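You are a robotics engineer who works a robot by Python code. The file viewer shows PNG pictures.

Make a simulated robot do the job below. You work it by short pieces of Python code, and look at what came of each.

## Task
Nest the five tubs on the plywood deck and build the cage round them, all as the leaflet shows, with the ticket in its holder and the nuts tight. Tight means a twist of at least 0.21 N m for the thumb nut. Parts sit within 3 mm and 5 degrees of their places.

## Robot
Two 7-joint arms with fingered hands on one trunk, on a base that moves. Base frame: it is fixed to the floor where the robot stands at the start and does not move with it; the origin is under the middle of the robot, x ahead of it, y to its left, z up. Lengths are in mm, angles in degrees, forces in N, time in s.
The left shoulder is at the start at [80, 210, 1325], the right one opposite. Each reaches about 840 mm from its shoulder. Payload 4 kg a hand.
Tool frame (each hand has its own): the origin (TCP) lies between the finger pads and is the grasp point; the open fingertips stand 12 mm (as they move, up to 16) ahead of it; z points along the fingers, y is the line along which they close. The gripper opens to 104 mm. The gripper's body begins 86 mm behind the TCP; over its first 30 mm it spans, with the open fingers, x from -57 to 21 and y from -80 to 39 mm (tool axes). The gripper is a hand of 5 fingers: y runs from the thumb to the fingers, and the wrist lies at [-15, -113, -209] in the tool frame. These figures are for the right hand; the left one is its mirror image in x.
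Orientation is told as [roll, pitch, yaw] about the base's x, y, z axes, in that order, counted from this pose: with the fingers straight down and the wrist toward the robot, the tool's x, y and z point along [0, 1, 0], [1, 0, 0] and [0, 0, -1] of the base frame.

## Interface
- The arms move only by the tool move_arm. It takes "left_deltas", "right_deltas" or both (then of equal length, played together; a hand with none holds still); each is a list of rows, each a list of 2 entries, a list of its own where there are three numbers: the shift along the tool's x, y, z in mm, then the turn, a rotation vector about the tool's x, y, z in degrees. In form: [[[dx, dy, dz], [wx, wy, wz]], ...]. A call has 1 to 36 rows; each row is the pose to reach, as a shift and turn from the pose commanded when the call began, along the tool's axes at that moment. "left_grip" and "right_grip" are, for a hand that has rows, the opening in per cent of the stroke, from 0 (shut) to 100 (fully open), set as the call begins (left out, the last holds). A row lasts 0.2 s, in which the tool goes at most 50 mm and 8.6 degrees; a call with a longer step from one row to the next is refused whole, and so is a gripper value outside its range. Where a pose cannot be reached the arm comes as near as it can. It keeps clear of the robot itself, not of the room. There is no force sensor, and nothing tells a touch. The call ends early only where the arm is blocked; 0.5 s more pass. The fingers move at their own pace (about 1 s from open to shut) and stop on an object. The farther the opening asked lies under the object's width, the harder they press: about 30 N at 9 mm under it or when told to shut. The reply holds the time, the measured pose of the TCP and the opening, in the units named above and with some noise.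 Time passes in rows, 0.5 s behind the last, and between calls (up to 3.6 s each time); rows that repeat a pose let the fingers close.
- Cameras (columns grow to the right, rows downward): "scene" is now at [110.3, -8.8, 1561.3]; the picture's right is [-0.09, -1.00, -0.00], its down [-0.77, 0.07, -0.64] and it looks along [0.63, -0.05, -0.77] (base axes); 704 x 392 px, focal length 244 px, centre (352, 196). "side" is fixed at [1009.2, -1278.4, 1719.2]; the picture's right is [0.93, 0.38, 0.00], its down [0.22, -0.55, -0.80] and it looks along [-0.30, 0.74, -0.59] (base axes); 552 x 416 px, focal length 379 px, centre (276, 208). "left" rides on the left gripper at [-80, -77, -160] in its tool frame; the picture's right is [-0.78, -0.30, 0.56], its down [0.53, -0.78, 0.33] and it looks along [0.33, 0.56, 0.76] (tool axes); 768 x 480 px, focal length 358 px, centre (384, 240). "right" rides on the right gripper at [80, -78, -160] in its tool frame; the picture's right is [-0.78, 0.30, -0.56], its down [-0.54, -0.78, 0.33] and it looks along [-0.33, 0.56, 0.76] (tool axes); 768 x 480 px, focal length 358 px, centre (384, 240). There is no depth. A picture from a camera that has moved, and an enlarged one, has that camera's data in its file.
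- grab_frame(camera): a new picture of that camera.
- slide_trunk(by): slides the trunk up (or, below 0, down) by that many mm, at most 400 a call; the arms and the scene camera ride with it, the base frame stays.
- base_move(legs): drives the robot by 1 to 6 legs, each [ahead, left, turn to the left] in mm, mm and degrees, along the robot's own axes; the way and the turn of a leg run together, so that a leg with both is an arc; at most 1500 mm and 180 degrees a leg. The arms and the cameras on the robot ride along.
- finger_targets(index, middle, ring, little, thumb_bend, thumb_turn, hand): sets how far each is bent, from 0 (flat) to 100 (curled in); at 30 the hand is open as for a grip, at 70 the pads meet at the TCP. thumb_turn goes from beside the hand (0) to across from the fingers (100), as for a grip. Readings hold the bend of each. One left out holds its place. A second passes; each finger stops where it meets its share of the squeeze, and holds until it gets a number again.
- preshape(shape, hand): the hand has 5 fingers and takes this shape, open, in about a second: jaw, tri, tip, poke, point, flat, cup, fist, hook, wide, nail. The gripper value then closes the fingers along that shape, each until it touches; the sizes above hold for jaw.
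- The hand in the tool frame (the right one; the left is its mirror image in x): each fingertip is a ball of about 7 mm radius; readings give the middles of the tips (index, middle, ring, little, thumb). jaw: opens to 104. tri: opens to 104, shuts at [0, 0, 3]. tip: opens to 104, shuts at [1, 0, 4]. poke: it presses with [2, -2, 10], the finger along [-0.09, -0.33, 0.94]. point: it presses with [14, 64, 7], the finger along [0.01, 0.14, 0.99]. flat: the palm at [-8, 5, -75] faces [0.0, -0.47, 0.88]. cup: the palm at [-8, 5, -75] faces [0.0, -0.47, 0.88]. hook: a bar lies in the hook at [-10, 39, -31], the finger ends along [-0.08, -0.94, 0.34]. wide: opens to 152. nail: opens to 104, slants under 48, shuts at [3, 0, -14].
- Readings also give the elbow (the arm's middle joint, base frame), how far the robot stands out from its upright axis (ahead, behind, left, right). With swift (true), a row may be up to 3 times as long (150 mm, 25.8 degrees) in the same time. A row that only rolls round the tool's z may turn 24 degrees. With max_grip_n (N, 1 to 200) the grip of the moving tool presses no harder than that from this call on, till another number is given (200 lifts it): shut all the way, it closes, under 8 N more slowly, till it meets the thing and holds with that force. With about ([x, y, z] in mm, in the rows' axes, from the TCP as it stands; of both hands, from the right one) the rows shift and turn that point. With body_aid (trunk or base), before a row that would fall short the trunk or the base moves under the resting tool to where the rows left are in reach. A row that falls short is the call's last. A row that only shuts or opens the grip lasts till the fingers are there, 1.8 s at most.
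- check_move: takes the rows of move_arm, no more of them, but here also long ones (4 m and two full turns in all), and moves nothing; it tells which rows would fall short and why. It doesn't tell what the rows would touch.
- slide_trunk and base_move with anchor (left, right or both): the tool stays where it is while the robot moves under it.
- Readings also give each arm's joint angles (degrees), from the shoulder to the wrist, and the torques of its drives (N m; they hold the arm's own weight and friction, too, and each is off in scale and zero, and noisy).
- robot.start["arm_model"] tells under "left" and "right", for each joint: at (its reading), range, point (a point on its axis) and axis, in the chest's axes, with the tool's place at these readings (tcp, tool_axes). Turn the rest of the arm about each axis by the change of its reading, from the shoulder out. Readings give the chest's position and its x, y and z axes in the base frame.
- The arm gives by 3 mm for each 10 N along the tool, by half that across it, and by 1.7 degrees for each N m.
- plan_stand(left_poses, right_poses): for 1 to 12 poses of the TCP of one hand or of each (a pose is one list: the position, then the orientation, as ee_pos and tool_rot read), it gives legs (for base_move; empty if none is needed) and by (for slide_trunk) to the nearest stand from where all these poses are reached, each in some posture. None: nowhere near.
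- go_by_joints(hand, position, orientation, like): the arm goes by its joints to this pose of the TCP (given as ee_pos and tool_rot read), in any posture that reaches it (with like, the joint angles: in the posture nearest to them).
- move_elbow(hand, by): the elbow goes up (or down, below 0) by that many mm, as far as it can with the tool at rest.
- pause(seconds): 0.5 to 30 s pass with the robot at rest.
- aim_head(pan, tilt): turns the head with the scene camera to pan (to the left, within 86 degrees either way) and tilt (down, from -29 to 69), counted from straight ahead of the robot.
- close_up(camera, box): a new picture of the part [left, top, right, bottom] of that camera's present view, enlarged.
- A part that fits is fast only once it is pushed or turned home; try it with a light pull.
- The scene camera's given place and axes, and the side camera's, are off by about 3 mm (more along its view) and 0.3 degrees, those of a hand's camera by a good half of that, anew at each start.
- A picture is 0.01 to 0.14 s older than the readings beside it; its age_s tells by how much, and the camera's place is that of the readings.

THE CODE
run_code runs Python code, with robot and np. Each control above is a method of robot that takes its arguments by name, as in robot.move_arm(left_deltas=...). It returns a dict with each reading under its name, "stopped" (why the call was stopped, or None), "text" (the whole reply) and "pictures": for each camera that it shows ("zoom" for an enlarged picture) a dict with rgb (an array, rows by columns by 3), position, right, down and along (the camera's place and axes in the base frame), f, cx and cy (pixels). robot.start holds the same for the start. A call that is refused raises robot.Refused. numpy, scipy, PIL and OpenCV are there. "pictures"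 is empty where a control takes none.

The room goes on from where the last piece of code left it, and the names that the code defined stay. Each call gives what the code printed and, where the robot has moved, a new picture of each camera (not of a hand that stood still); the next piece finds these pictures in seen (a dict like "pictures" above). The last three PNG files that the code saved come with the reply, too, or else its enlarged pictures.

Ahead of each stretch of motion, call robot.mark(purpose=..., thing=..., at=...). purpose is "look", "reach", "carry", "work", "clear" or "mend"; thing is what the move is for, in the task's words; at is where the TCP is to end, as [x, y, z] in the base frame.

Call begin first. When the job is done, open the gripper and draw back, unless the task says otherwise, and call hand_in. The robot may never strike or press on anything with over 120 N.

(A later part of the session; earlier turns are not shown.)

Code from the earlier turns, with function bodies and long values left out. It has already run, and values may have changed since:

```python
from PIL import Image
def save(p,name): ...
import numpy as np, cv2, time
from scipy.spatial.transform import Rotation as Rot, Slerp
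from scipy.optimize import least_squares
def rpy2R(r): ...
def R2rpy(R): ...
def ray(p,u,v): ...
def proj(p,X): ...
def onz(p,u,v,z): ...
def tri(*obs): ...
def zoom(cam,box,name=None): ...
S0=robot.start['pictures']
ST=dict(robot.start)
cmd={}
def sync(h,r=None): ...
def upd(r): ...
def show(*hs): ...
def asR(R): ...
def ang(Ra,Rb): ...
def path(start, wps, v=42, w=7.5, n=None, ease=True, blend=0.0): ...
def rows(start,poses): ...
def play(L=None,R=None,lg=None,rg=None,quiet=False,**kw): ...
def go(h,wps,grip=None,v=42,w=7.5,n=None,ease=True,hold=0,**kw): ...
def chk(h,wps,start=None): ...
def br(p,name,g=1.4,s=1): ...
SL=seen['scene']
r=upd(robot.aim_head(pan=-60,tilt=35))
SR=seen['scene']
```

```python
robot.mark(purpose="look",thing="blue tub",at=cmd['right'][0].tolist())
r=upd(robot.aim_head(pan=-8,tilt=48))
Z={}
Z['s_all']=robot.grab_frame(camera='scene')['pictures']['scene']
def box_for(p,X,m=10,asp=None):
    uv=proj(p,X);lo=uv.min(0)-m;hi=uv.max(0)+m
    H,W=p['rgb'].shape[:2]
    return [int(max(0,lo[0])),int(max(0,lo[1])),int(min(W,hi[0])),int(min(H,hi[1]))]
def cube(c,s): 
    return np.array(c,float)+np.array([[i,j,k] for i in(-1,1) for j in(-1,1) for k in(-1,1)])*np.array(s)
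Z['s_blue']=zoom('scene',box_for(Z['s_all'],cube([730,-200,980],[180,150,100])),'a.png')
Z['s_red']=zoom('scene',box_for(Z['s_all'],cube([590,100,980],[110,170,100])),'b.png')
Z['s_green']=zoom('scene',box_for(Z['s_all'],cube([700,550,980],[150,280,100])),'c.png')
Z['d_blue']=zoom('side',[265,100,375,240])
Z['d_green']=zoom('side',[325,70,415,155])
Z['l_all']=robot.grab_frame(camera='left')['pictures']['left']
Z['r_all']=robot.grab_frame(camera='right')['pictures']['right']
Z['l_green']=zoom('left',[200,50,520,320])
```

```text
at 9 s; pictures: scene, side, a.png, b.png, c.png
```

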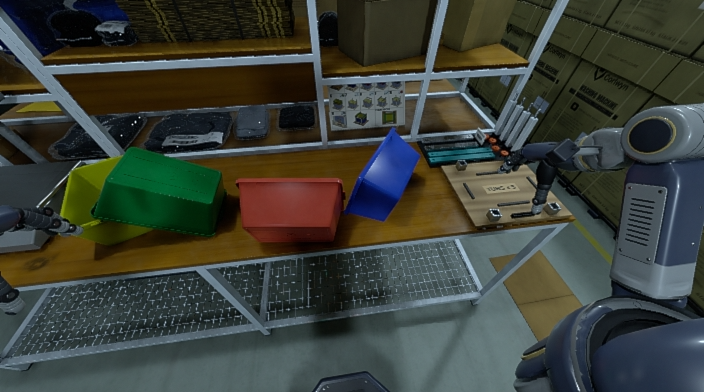

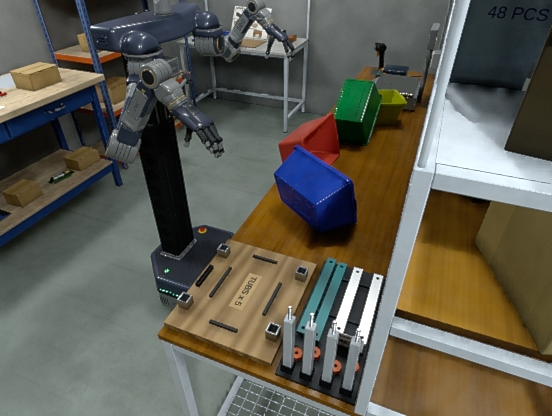

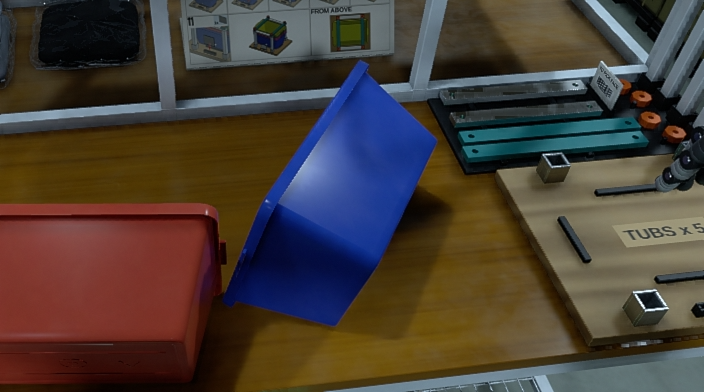

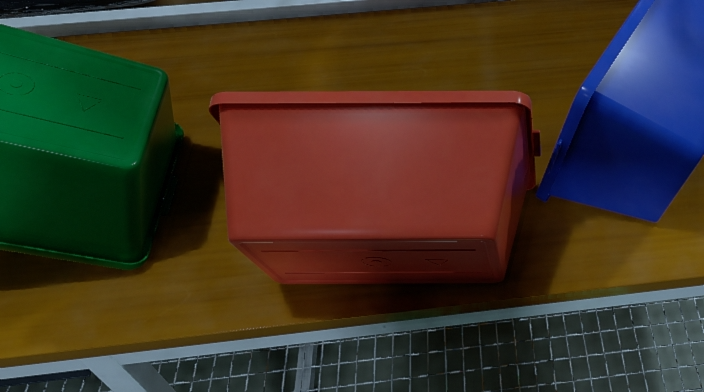

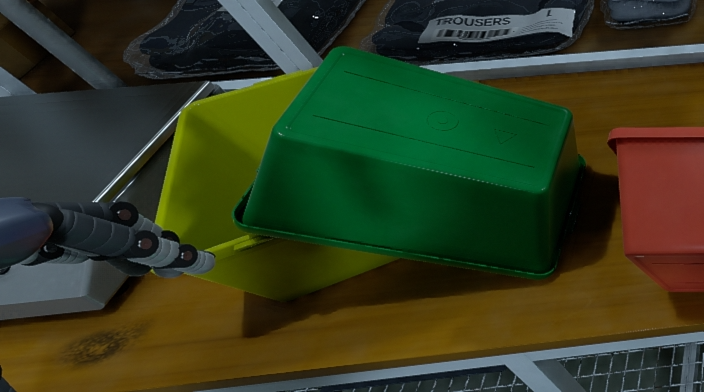

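```python
def rrect(a,b,r,z,n=5):
    P=[]
    for cx,cy,t0 in((1,1,0),(-1,1,90),(-1,-1,180),(1,-1,270)):
        for t in np.radians(np.linspace(t0,t0+90,n)): P.append([cx*(a-r)+r*np.cos(t),cy*(b-r)+r*np.sin(t),z])
    return np.array(P)
def tubpts(d):
    a0,b0,a2,b2,H,sk,r0,r2=d[:8]
    tab=np.array([[sx*(a2+6),sy*22,z] for sx in(1,-1) for sy in(1,-1) for z in(H-sk,H-2)])
    return np.vstack([rrect(a0,b0,r0,0),rrect(a2,b2,r2,H-sk),rrect(a2,b2,r2,H),tab])
def cmask(p,col):
    h=cv2.cvtColor(cv2.GaussianBlur(p['rgb'],(3,3),0.6),cv2.COLOR_RGB2HSV).astype(int);H,S,V=h[...,0],h[...,1],h[...,2]
    m={'blue':(H>105)&(H<135)&(S>150)&(V>18),'red':((H<7)|(H>172))&(S>130)&(V>35),'green':(H>55)&(H<85)&(S>150)&(V>12),'yellow':(H>26)&(H<42)&(S>170)&(V>35),'purple':(H>132)&(H<168)&(S>80)&(V>15)}[col]
    m=cv2.morphologyEx(m.astype('uint8'),cv2.MORPH_OPEN,np.ones((3,3),'uint8'))
    k,l,s,c=cv2.connectedComponentsWithStats(m)
    return l==(1+np.argmax(s[1:,4]))
TH=np.radians(np.arange(0,360,5));DIR=np.c_[np.cos(TH),np.sin(TH)]
def sup(p,col):
    m=cmask(p,col);v,u=np.nonzero(m);P=np.c_[u,v].astype(float)+0.5
    hull=cv2.convexHull(P.astype('float32'))[:,0]
    D=hull@DIR.T;i=D.argmax(0);q=hull[i];Hh,W=m.shape
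    ok=(q[:,0]>2)&(q[:,0]<W-2)&(q[:,1]>2)&(q[:,1]<Hh-2)
    return D.max(0)+0.5,ok
def T(x): return Rot.from_rotvec(x[3:6]).as_matrix(),np.array(x[:3])
def tubres(x,d,obs):
    R,t=T(x);X=tubpts(d)@R.T+t;out=[]
    for p,(s,ok) in obs:
        uv=proj(p,X);dist=np.linalg.norm(X.mean(0)-p['position'])
        out.append((((uv@DIR.T).max(0)-s)*dist/p['f'])[ok])
    return np.concatenate(out)
def draw(p,segs,name=None,im=None,col=(255,255,0),s=1):
    if im is None:
        im=(255*(p['rgb']/255.)**(1/1.3)).astype('uint8')
        if s!=1: im=cv2.resize(im,None,fx=s,fy=s,interpolation=cv2.INTER_CUBIC)
    for S in segs:
        uv=(proj(p,S)*s-0.5)*16
        cv2.polylines(im,[uv.astype('int32')],False,col,1,cv2.LINE_AA,4)
    if name: Image.fromarray(im).save(name)
    return im
def tubsegs(x,d):
    R,t=T(x);P=tubpts(d)@R.T+t
    return [np.vstack([P[i:i+20],P[i:i+1]]) for i in(0,20,40)]
def pose_from(z,xdir,pos):
    z=np.array(z,float);z/=np.linalg.norm(z);x=np.array(xdir,float);x-=z*(x@z);x/=np.linalg.norm(x)
    return np.r_[pos,Rot.from_matrix(np.c_[x,np.cross(z,x),z]).as_rotvec()]
d0=np.array([120,72,150,102,135,10,10,15.])
obsB=[(p,sup(p,'blue')) for p in (Z['s_blue'],Z['d_blue'],S0['left'],Z['r_all'])]
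obsG=[(p,sup(p,'green')) for p in (Z['s_green'],Z['d_green'],SL)]
obsR=[(p,sup(p,'red')) for p in (Z['s_red'],)]
xb=pose_from([.55,.82,.15],[.82,-.55,0],[680,-240,960]);xg=pose_from([0,.45,-.9],[0,1,.45],[690,400,1060]);xr=pose_from([1,0,.15],[0,1,0],[520,100,960])
for n,x,obs in(('blue',xb,obsB),('green',xg,obsG)):
    f=least_squares(lambda v:np.r_[tubres(v[:6],v[6:],obs),(v[6:]-d0)*np.array([0,0,0,0,0,.5,.3,.3])],np.r_[x,d0],loss='soft_l1',x_scale=[1,1,1,.01,.01,.01]+[1]*8)
    R,t=T(f.x);print(n,t,'dims',f.x[6:],'rms',np.sqrt(np.mean(f.fun**2)),'zmin',(tubpts(f.x[6:])@R.T+t)[:,2].min());print(np.round(R,3).tolist())
    if n=='blue': xb=f.x[:6];db=f.x[6:]
    else: xg=f.x[:6];dg=f.x[6:]
draw(Z['s_blue'],tubsegs(xb,db),'a.png',s=1.5);draw(Z['d_blue'],tubsegs(xb,db),'b.png',s=1.5);draw(Z['s_green'],tubsegs(xg,dg),'c.png',s=1.5)
```

```text
blue [ 669.  -267.1  955.6] dims [110.6  69.1 154.   99.6 133.4   9.1   0.   20.3] rms 2.784977403043091 zmin 887.6411990031714
[[0.831, 0.153, 0.534], [-0.555, 0.209, 0.805], [0.011, -0.966, 0.258]]
green [ 690.9  435.  1083.1] dims [116.3  68.  148.  100.8 129.2   2.7   6.8  17.7] rms 16.24954549159588 zmin 893.6126641307676
[[0.021, 0.998, 0.051], [0.858, -0.045, 0.512], [0.513, 0.033, -0.858]]
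at 9 s; pictures: a.png, b.png, c.png
```

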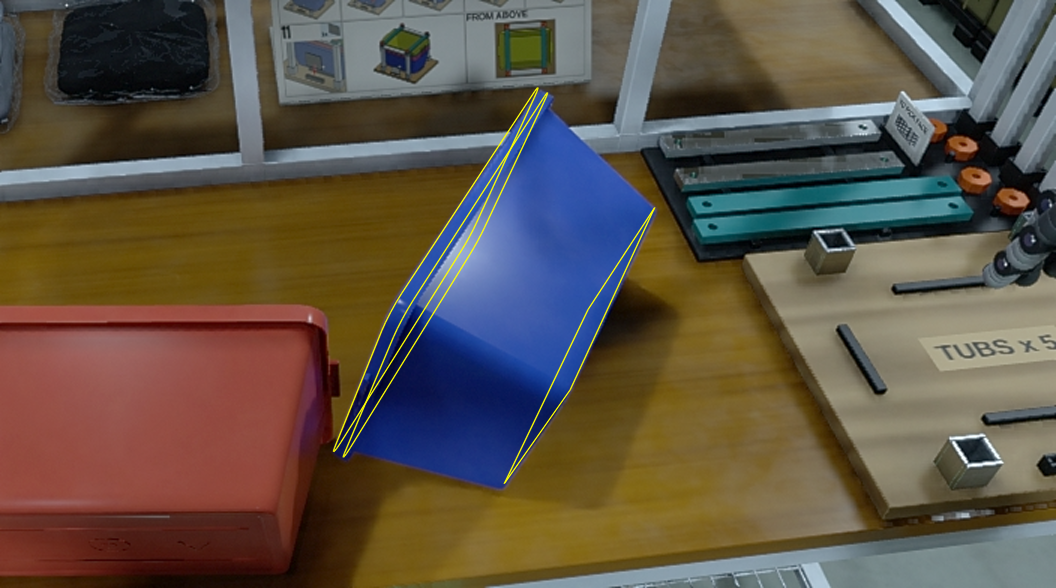

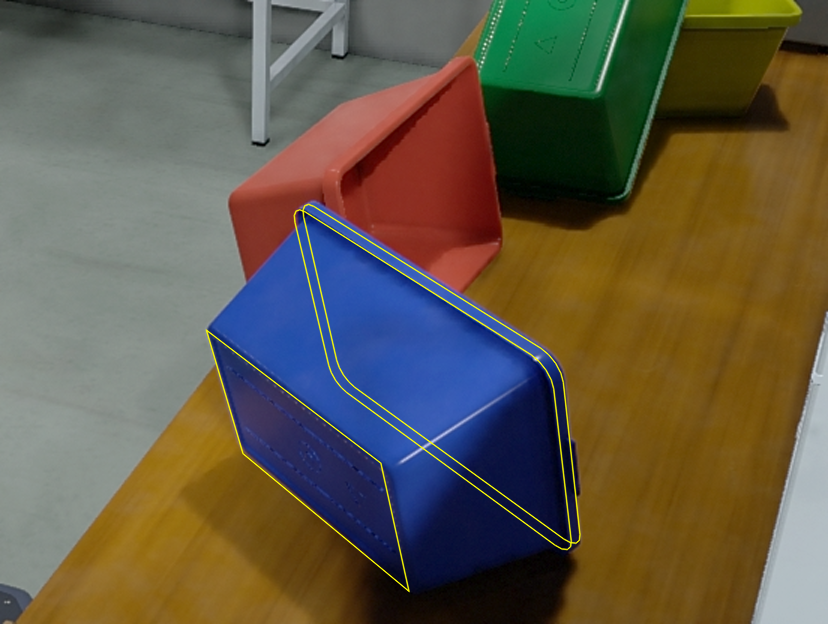

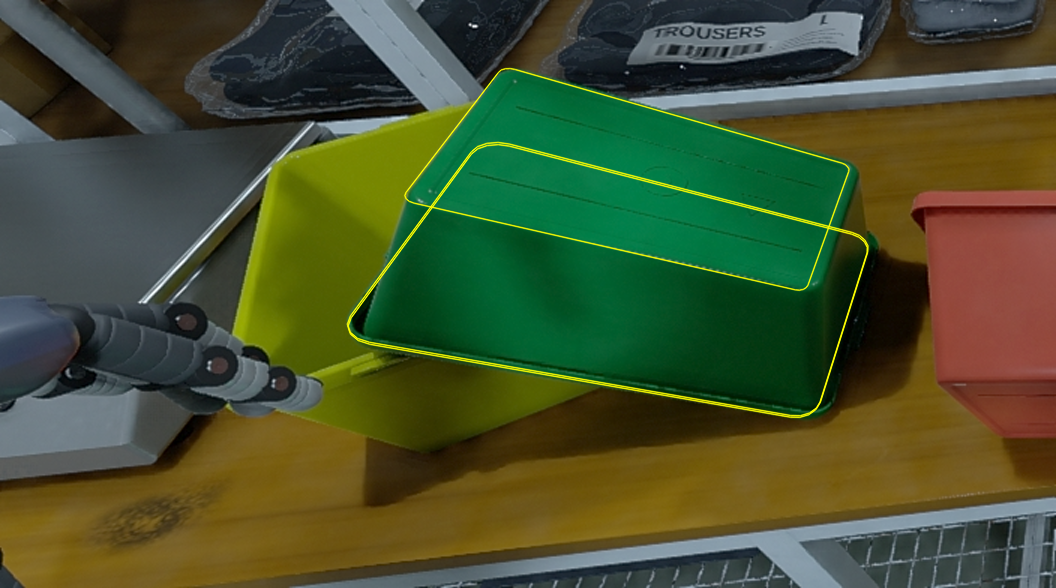

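```python
br(zoom('scene',[55,150,165,250]),'a.png',s=1.5,g=1.8)
br(zoom('side',[345,75,410,150]),'b.png',s=1.5,g=1.6)
br(zoom('scene',[320,70,420,140]),'c.png',s=2,g=1.5)
```

```text
at 9 s; pictures: a.png, b.png, c.png
```

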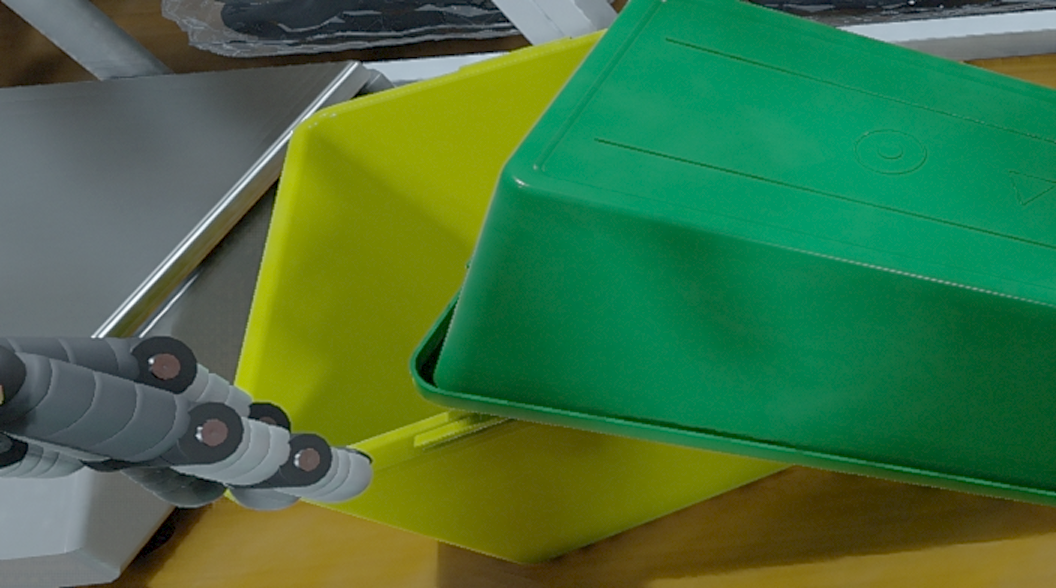

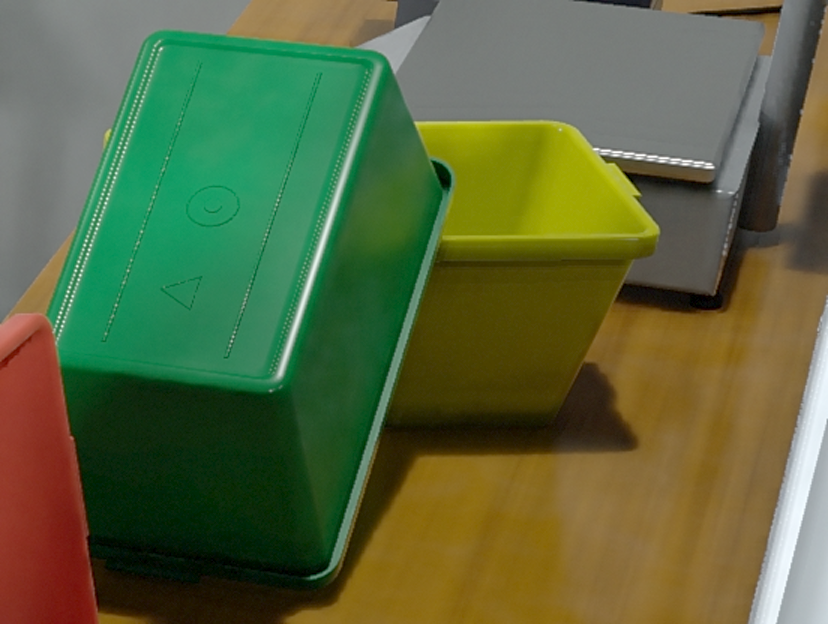

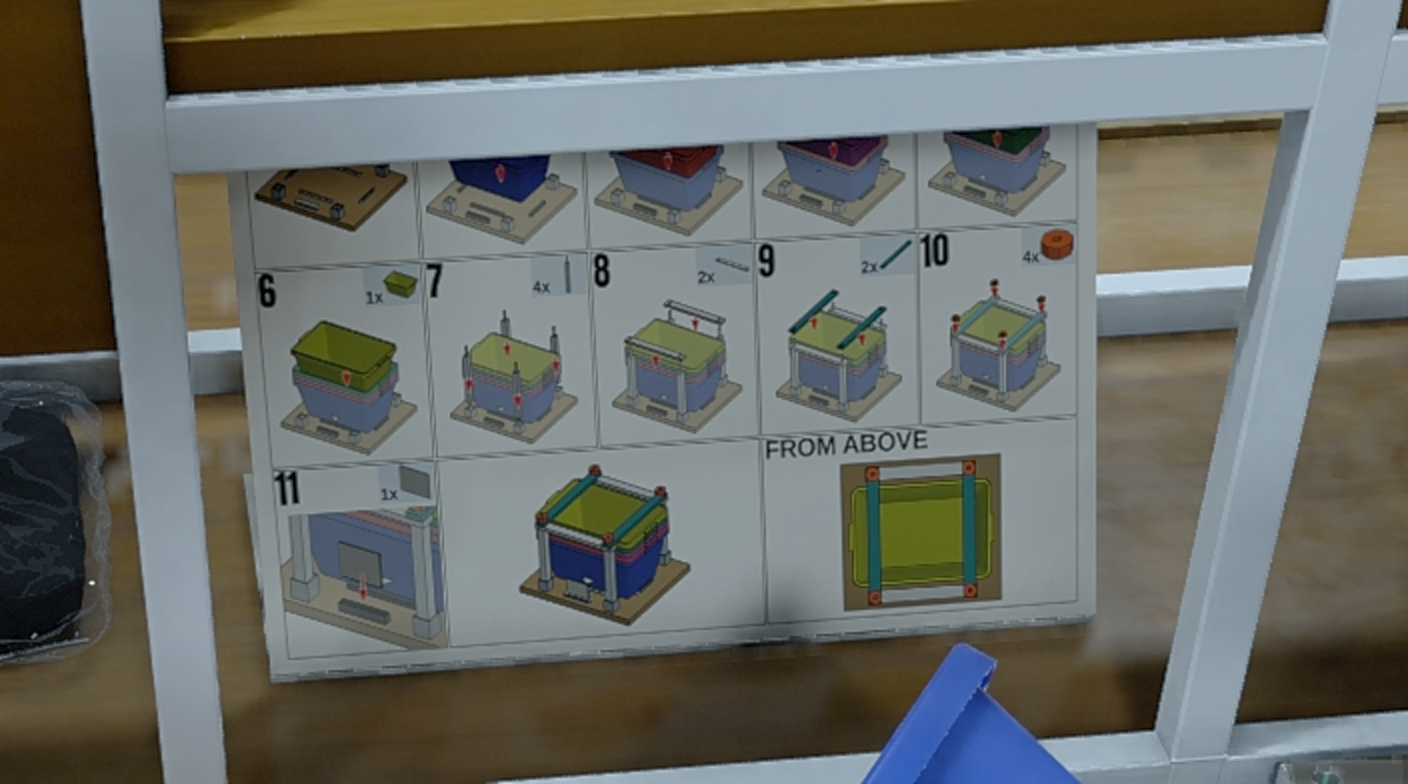

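```python
import os; print(os.cpu_count())
AM=robot.start['arm_model']
def fk(h,q,full=False):
    m=AM[h];R=np.eye(3);t=np.zeros(3);pts=[];axs=[]
    for i in range(7):
        a=np.array(m['axis'][i]);a=a/np.linalg.norm(a);p=np.array(m['point'][i])
        pts.append(R@p+t);axs.append(R@a)
        th=np.radians(q[i]-m['at'][i]);K=np.array([[0,-a[2],a[1]],[a[2],0,-a[0]],[-a[1],a[0],0]])
        Ri=np.eye(3)+np.sin(th)*K+(1-np.cos(th))*K@K
        t=t+R@(p-Ri@p);R=R@Ri
    P=R@np.array(m['tcp'])+t;Rt=R@np.array(m['tool_axes']).T
    return (P,Rt,np.array(pts),np.array(axs)) if full else (P,Rt)
def chest(): return np.array(ST['chest position']),np.array(ST['chest axes']).T
def stand(x,y,hd,z=1325): return np.array([x+3.5*np.cos(np.radians(hd)),y+3.5*np.sin(np.radians(hd)),z]),Rot.from_euler('z',hd,degrees=True).as_matrix()
def ik(h,p,R,q0,C=None,it=60,center=0.02):
    c,Rc=C or chest();p=Rc.T@(np.array(p,float)-c);R=Rc.T@asR(R);rg=np.array(AM[h]['range']);q=np.array(q0,float);mid=rg.mean(1);hw=(rg[:,1]-rg[:,0])/2
    for k in range(it):
        P,Rt,pts,ax=fk(h,q,True)
        e=np.r_[(p-P)/200,Rot.from_matrix(R@Rt.T).as_rotvec()]
        J=np.vstack([np.cross(ax,P-pts).T/200,ax.T])
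        g=-center*((q-mid)/hw)**5*3
        act=np.ones(7)
        for _ in range(3):
            Ja=J*act;Ji=Ja.T@np.linalg.inv(Ja@Ja.T+1e-3*np.eye(6))
            dq=Ji@e+(np.eye(7)-Ji@Ja)@(g*act)*(k<it-6)
            bad=((q<=rg[:,0]+1.01)&(dq<0))|((q>=rg[:,1]-1.01)&(dq>0))
            if not bad.any():break
            act[bad]=0
        dq=np.degrees(dq*act);dq*=min(1,15/max(1e-9,abs(dq).max()))
        q=np.clip(q+dq,rg[:,0]+1,rg[:,1]-1)
    P,Rt,pts,ax=fk(h,q,True)
    return q,np.linalg.norm(P-p),ang(R,Rt),min((q-rg[:,0]).min(),(rg[:,1]-q).min()),pts@Rc.T+c
for h in('left','right'):
    c,Rc=chest();P,R=fk(h,ST[h+'_joint angles']);print(Rc@P+c,R2rpy(Rc@R),ST[h+'_ee_pos'])
ims=[]
for p,c in((Z['s_blue'],'blue'),(Z['d_blue'],'blue'),(S0['left'],'blue'),(Z['r_all'],'blue'),(Z['s_green'],'green'),(Z['d_green'],'green')):
    m=cmask(p,c);im=p['rgb'].copy();cs,_=cv2.findContours(m.astype('uint8'),cv2.RETR_EXTERNAL,cv2.CHAIN_APPROX_NONE);cv2.drawContours(im,cs,-1,(255,255,255),1);ims.append(cv2.resize(im,(640,400)))
Image.fromarray(np.vstack([np.hstack(ims[i:i+2]) for i in(0,2,4)])).save('a.png')
br(zoom('side',[140,70,240,170]),'b.png',s=1.5)
```

```text
2
[ 326.4  403.1 1239.5] [-0.1 -0.1  0. ] [329.4, 402.2, 1240.6]
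[ 416.4 -416.8 1191.7] [-0. -0.  0.] [418.6, -418.9, 1190.4]
at 9 s; pictures: a.png, b.png
```

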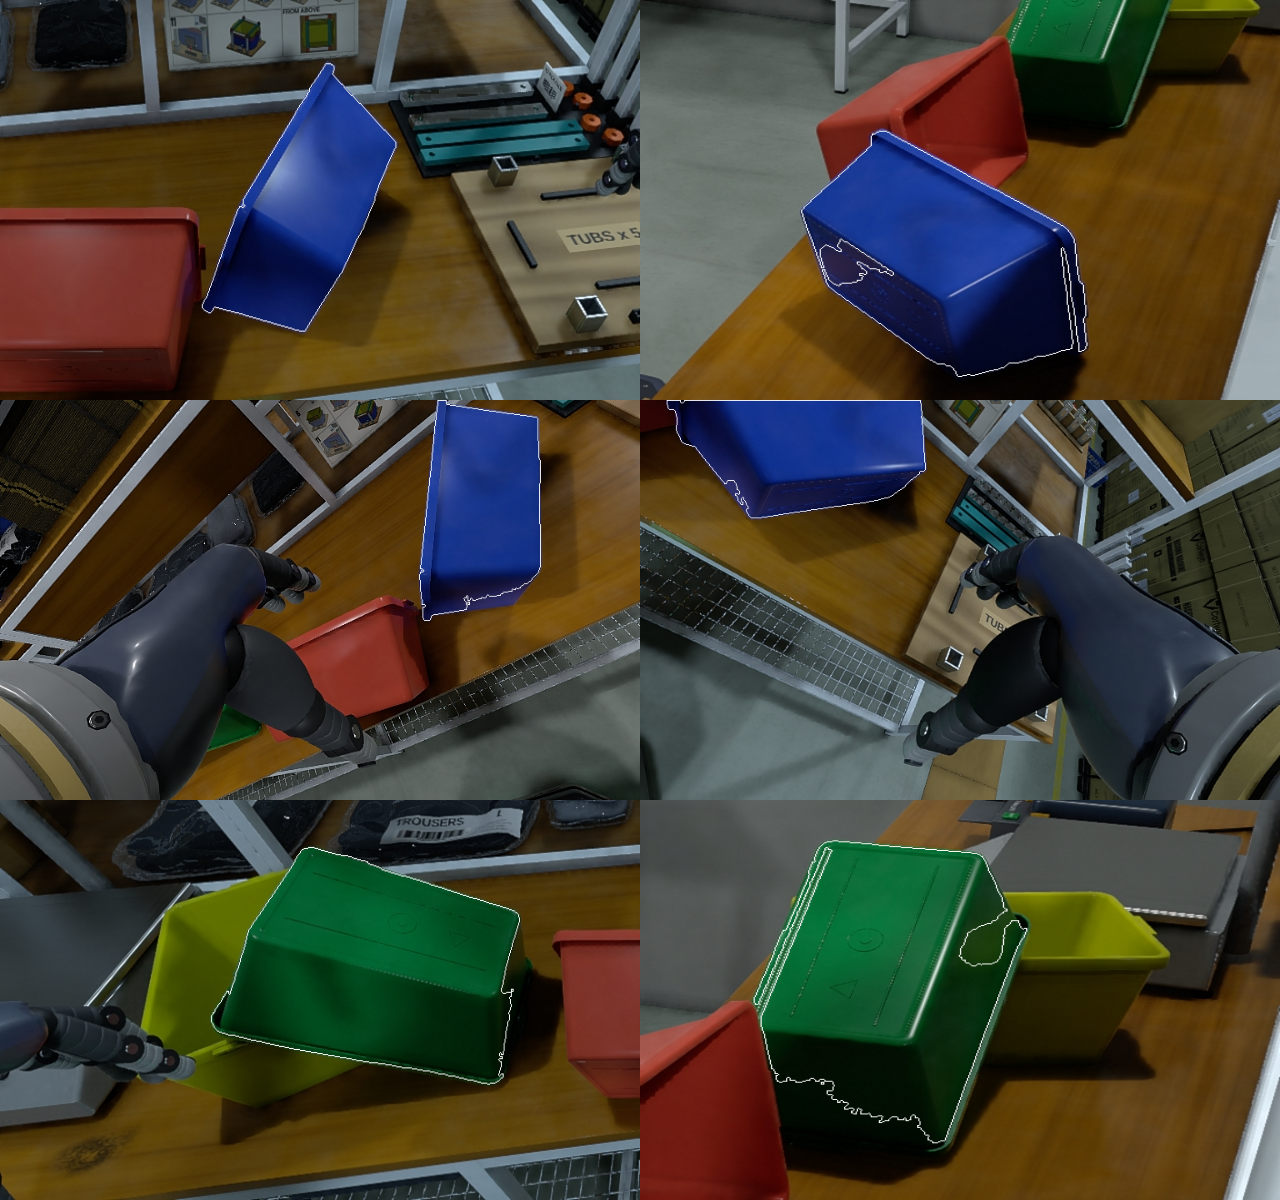

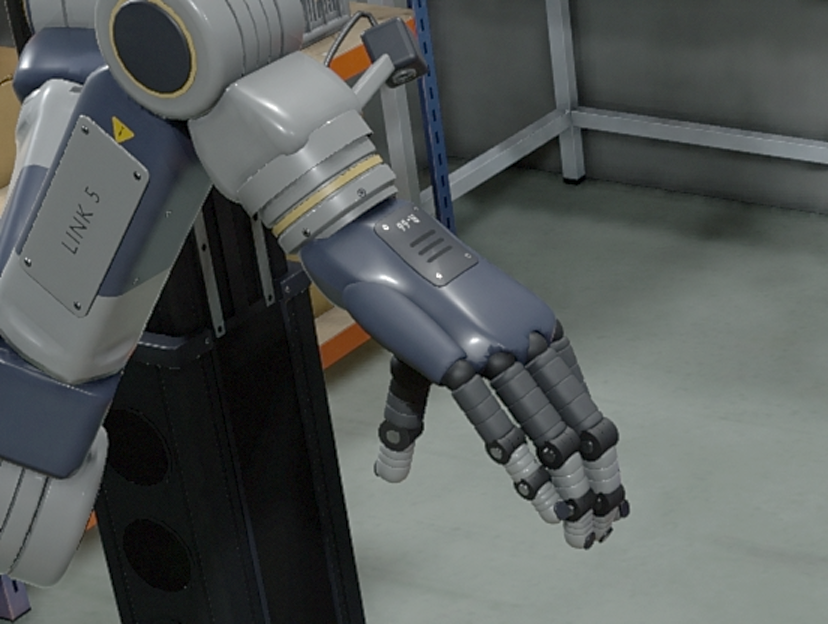

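```python
def cmask(p,col):
    a=cv2.GaussianBlur(p['rgb'].astype('float32'),(3,3),0.7);R,G,B=a[...,0],a[...,1],a[...,2]
    m={'blue':(B>1.45*R+2)&(B>1.75*G+2),'red':(R>1.8*G+3)&(R>1.8*B+3)&(B>0.55*G),'green':(G>1.7*R+2)&(G>1.15*B+1),'yellow':(G>0.88*R)&(G<1.3*R)&(B<0.35*G)&(G>30),'purple':(R>1.4*G+3)&(B>1.5*G+3)&(R>0.55*B)}[col]
    m=cv2.morphologyEx(m.astype('uint8'),cv2.MORPH_OPEN,np.ones((3,3),'uint8'))
    k,l,s,c=cv2.connectedComponentsWithStats(m)
    return l==(1+np.argmax(s[1:,4]))
def showmasks(L,name):
    ims=[]
    for p,c in L:
        m=cmask(p,c);im=p['rgb'].copy();cs,_=cv2.findContours(m.astype('uint8'),cv2.RETR_EXTERNAL,cv2.CHAIN_APPROX_NONE);cv2.drawContours(im,cs,-1,(255,255,255),1);ims.append(cv2.resize(im,(560,350)))
    if len(ims)%2: ims.append(ims[0]*0)
    Image.fromarray(np.vstack([np.hstack(ims[i:i+2]) for i in range(0,len(ims),2)])).save(name)
showmasks([(Z['s_blue'],'blue'),(Z['d_blue'],'blue'),(S0['left'],'blue'),(Z['s_red'],'red'),(Z['s_green'],'green'),(Z['d_green'],'green'),(Z['d_blue'],'red'),(Z['s_green'],'yellow')],'a.png')
ph=zoom('side',[140,70,240,170])
def intool(p,u,v,h,x):
    o,d=ray(p,u,v);P=np.array(ST[h+'_ee_pos']);R=rpy2R(ST[h+'_tool_rot']);o=R.T@(o-P);d=R.T@d
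    return o+d*(x-o[0])/d[0]
for n,u,v,x in[('lit MCP',458,376,-46),('lit PIP',497,452,-50),('lit DIP',524,490,-49),('lit tip',555,510,-43),('ring MCP',500,365,-30),('ring PIP',548,455,-36),('ring DIP',563,510,-35),('ring tip',580,535,-28),('mid PIP',588,440,-19),('mid DIP',602,502,-18),('th IP',393,437,-8),('th tip',392,468,0)]:
    print(n,intool(ph,u/1.5,v/1.5,'right',x))
pr=zoom('right',[300,150,620,450]);br(pr,'b.png',g=1.8,s=1.5)
```

```text
lit MCP [-46.   23.  -80.8]
lit PIP [-50.   41.1 -49.1]
lit DIP [-49.   52.2 -31.9]
lit tip [-43.   63.4 -21.2]
ring MCP [-30.   34.8 -81.2]
ring PIP [-36.   58.4 -44.4]
ring DIP [-35.   62.5 -17. ]
ring tip [-28.   65.8  -1.3]
mid PIP [-19.   69.5 -46.1]
mid DIP [-18.   73.1 -14.9]
th IP [ -8.  -45.  -20.9]
th tip [  0.  -54.4   1.1]
at 9 s; pictures: a.png, b.png
```

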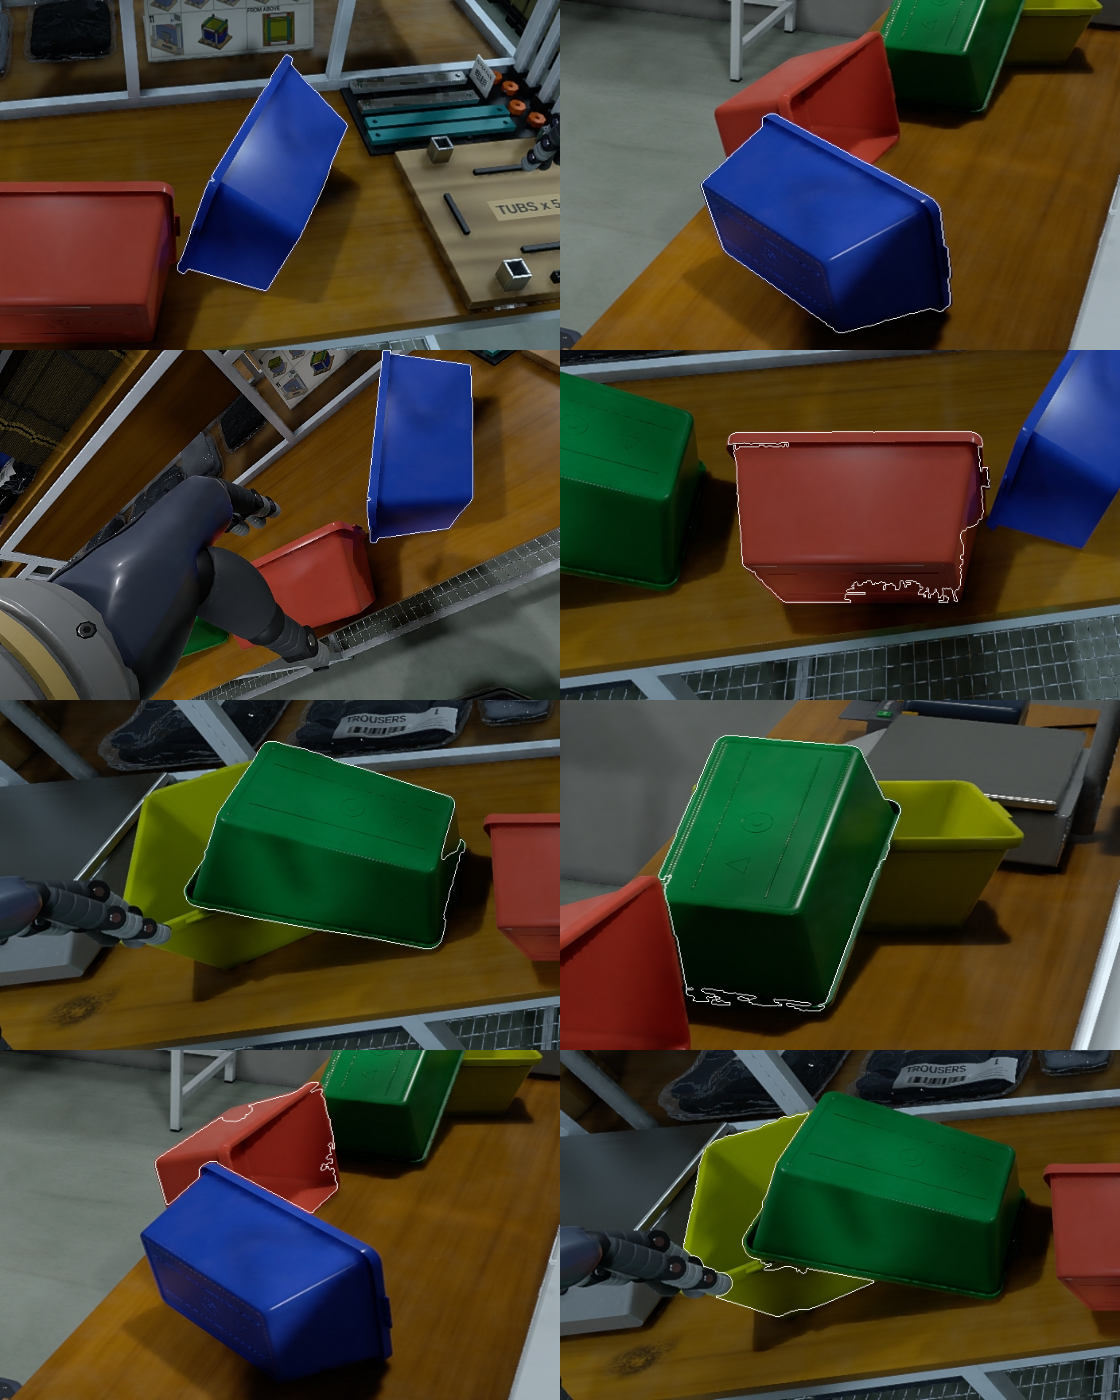

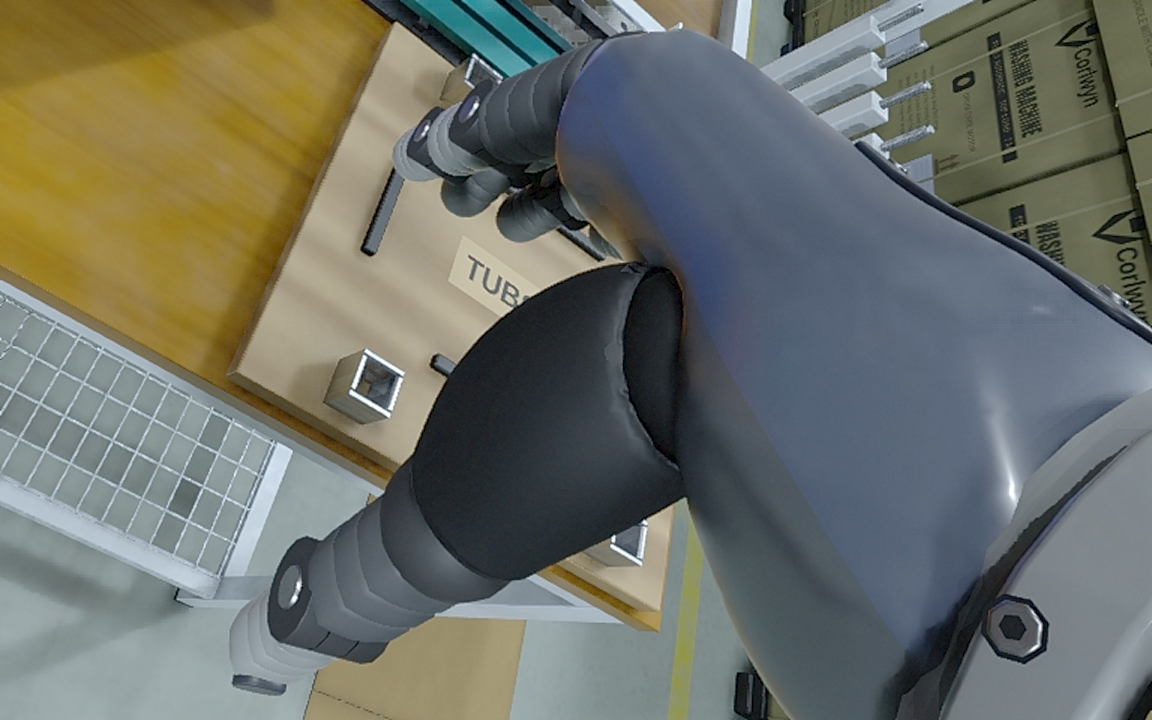

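```python
def corr(p,c):
    A=np.c_[p['right'],p['down'],p['along']];q=dict(p)
    q['position']=np.array(p['position'])+A@c[:3];B=A@Rot.from_rotvec(np.radians(c[3:])).as_matrix()
    q['right'],q['down'],q['along']=B.T;return q
def supx(p,col,excl=()):
    s,ok=sup(p,col);d=np.degrees(TH)
    for a,b in excl: ok=ok&~(((d-a)%360)<=((b-a)%360))
    return s,ok
O=[('b','scene',Z['s_blue'],supx(Z['s_blue'],'blue')),('b','side',Z['d_blue'],supx(Z['d_blue'],'blue')),('b','left',S0['left'],supx(S0['left'],'blue',[(190,290)])),
('g','scene',Z['s_green'],supx(Z['s_green'],'green')),('g','side',Z['d_green'],supx(Z['d_green'],'green',[(95,190)])),('g','left',Z['l_green'],supx(Z['l_green'],'green',[(70,190)])),
('r','scene',Z['s_red'],supx(Z['s_red'],'red',[(5,90)])),('r','side',Z['d_blue'],supx(Z['d_blue'],'red',[(40,170)])),
('y','scene',Z['s_green'],supx(Z['s_green'],'yellow',[(255,60),(110,180)])),('y','side',Z['d_green'],supx(Z['d_green'],'yellow',[(95,265)]))]
xy=pose_from([0,0,1],[.85,-.5,0],[720,640,885])
names='bgry';cams=['scene','side','left'];sig={'scene':[2.5,2.5,4,.3,.3,.3],'side':[2.5,2.5,4,.3,.3,.3],'left':[1.5,1.5,2,.17,.17,.17],'right':[1.5,1.5,2,.17,.17,.17]}
def res(v):
    d=v[24:32];out=[];zb=v[-1]
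    for n,c,p,s in O:
        i=names.index(n);j=cams.index(c);out.append(tubres(v[6*i:6*i+6],d,[(corr(p,v[32+6*j:38+6*j]),s)])*0.5)
    for j,c in enumerate(cams): out.append(v[32+6*j:38+6*j]/sig[c])
    P=tubpts(d)
    for i in range(4):
        R,t=T(v[6*i:6*i+6]);X=P@R.T+t
        if names[i] in 'br': out.append([X[:20,2].min()-zb,X[20:,2].min()-zb,R[2,0]*300])
        if names[i]=='y': out.append([t[2]-zb,R[2,0]*300,R[2,1]*300])
        if names[i]=='g': out.append([X[:,2].min()-zb])
    out.append((d-d0)*np.array([0,0,0,0,0,.5,.2,.2]))
    return np.concatenate(out)
v0=np.r_[xb,xg,xr,xy,[115,69,153,100,132,10,8,16],np.zeros(18),885]
f=least_squares(res,v0,loss='soft_l1',x_scale=[1,1,1,.01,.01,.01]*4+[1]*8+[1,1,1,.1,.1,.1]*3+[1],max_nfev=60)
v=f.x;D=v[24:32];TX={n:v[6*i:6*i+6] for i,n in enumerate(names)};CC={c:v[32+6*j:38+6*j] for j,c in enumerate(cams)};CC['right']=np.zeros(6)
print('dims',D,'bench',v[-1],'rms',np.sqrt(np.mean(f.fun**2)),np.median(abs(f.fun)));print({k:np.round(x,2).tolist() for k,x in CC.items()})
for n in names: R,t=T(TX[n]);print(n,t,np.round(R.T,3).tolist())
draw(corr(Z['s_green'],CC['scene']),sum([tubsegs(TX[n],D) for n in 'gyr'],[]),'a.png',s=1.5)
draw(corr(Z['d_blue'],CC['side']),sum([tubsegs(TX[n],D) for n in names],[]),'b.png',s=1.5)
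draw(corr(Z['s_red'],CC['scene']),sum([tubsegs(TX[n],D) for n in 'brg'],[]),'c.png',s=1.5)
```

```text
dims [118.9  69.3 150.6 100.7 131.8  12.7  10.2  15.9] bench 888.5726380549276 rms 6.021742043663854 0.2621880094450666
{'scene': [3.18, -1.24, 1.58, -0.06, -0.09, -0.34], 'side': [-1.39, -1.59, 1.73, -0.12, -0.12, -0.08], 'left': [-0.25, 0.2, 1.23, 0.01, 0.2, 0.07], 'right': [0.0, 0.0, 0.0, 0.0, 0.0, 0.0]}
b [ 667.5 -267.8  955.8] [[0.83, -0.558, -0.001], [0.139, 0.208, -0.968], [0.541, 0.803, 0.25]]
g [ 688.3  428.6 1081.3] [[0.011, 0.861, 0.508], [0.999, -0.03, 0.031], [0.042, 0.508, -0.861]]
r [525.8 106.6 955.2] [[0.124, 0.992, -0.0], [-0.253, 0.032, 0.967], [0.959, -0.12, 0.255]]
y [743.4 600.4 921.6] [[0.7, -0.674, 0.235], [0.694, 0.72, -0.002], [-0.168, 0.164, 0.972]]
at 9 s; pictures: a.png, b.png, c.png
```

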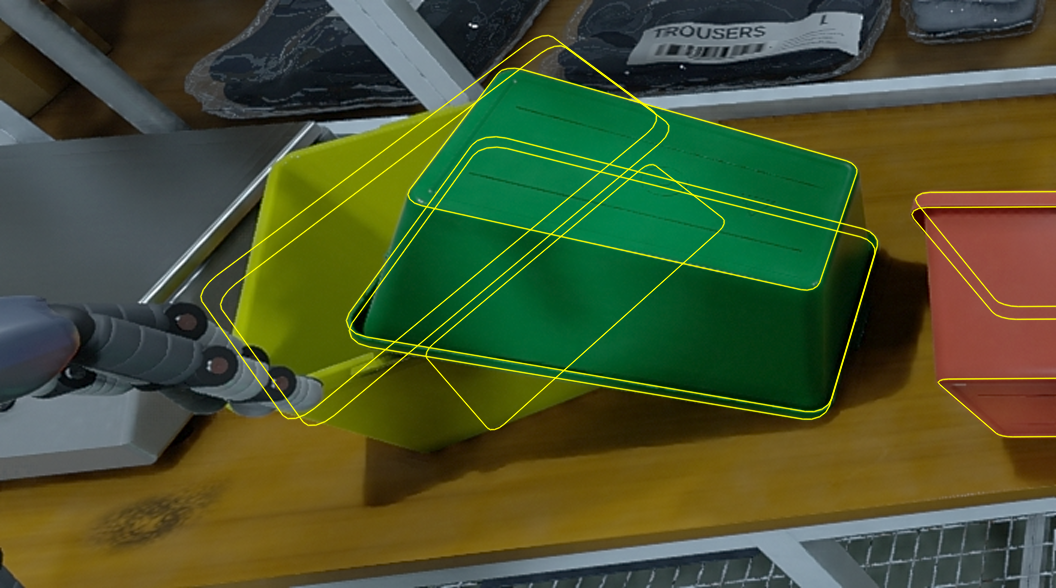

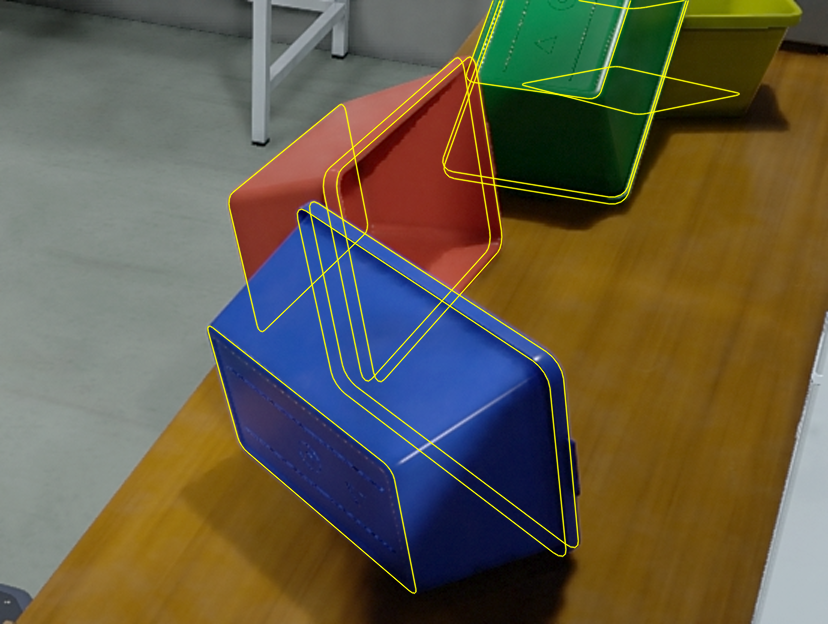

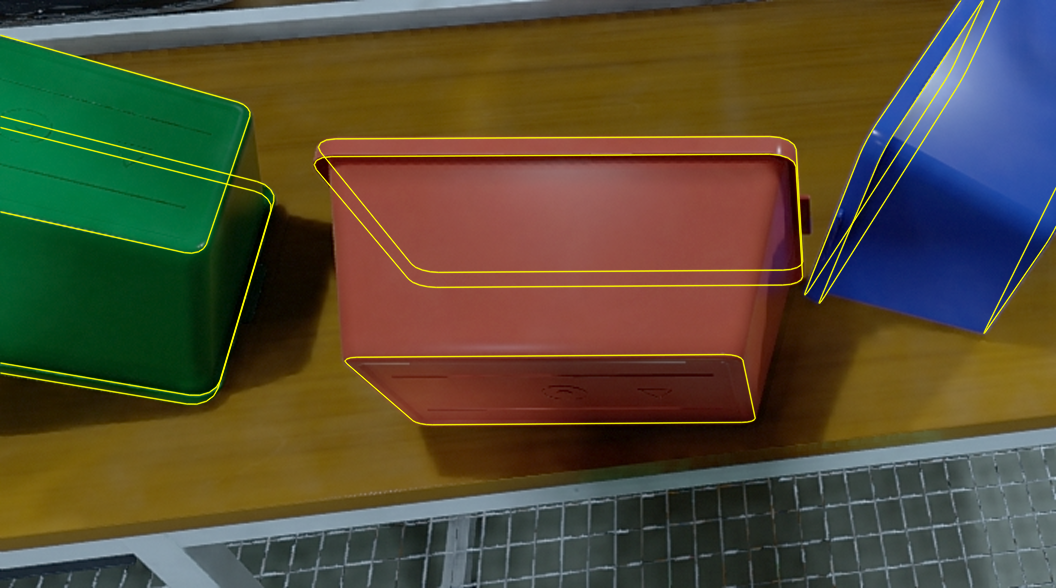

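```python
Z['s_deck']=zoom('scene',[435,150,575,232]);br(Z['s_deck'],'a.png',s=2,g=1.3)
Z['d_deck']=zoom('side',[158,232,325,365]);br(Z['d_deck'],'b.png',s=2.5,g=1.2)
```

```text
at 9 s; pictures: a.png, b.png
```

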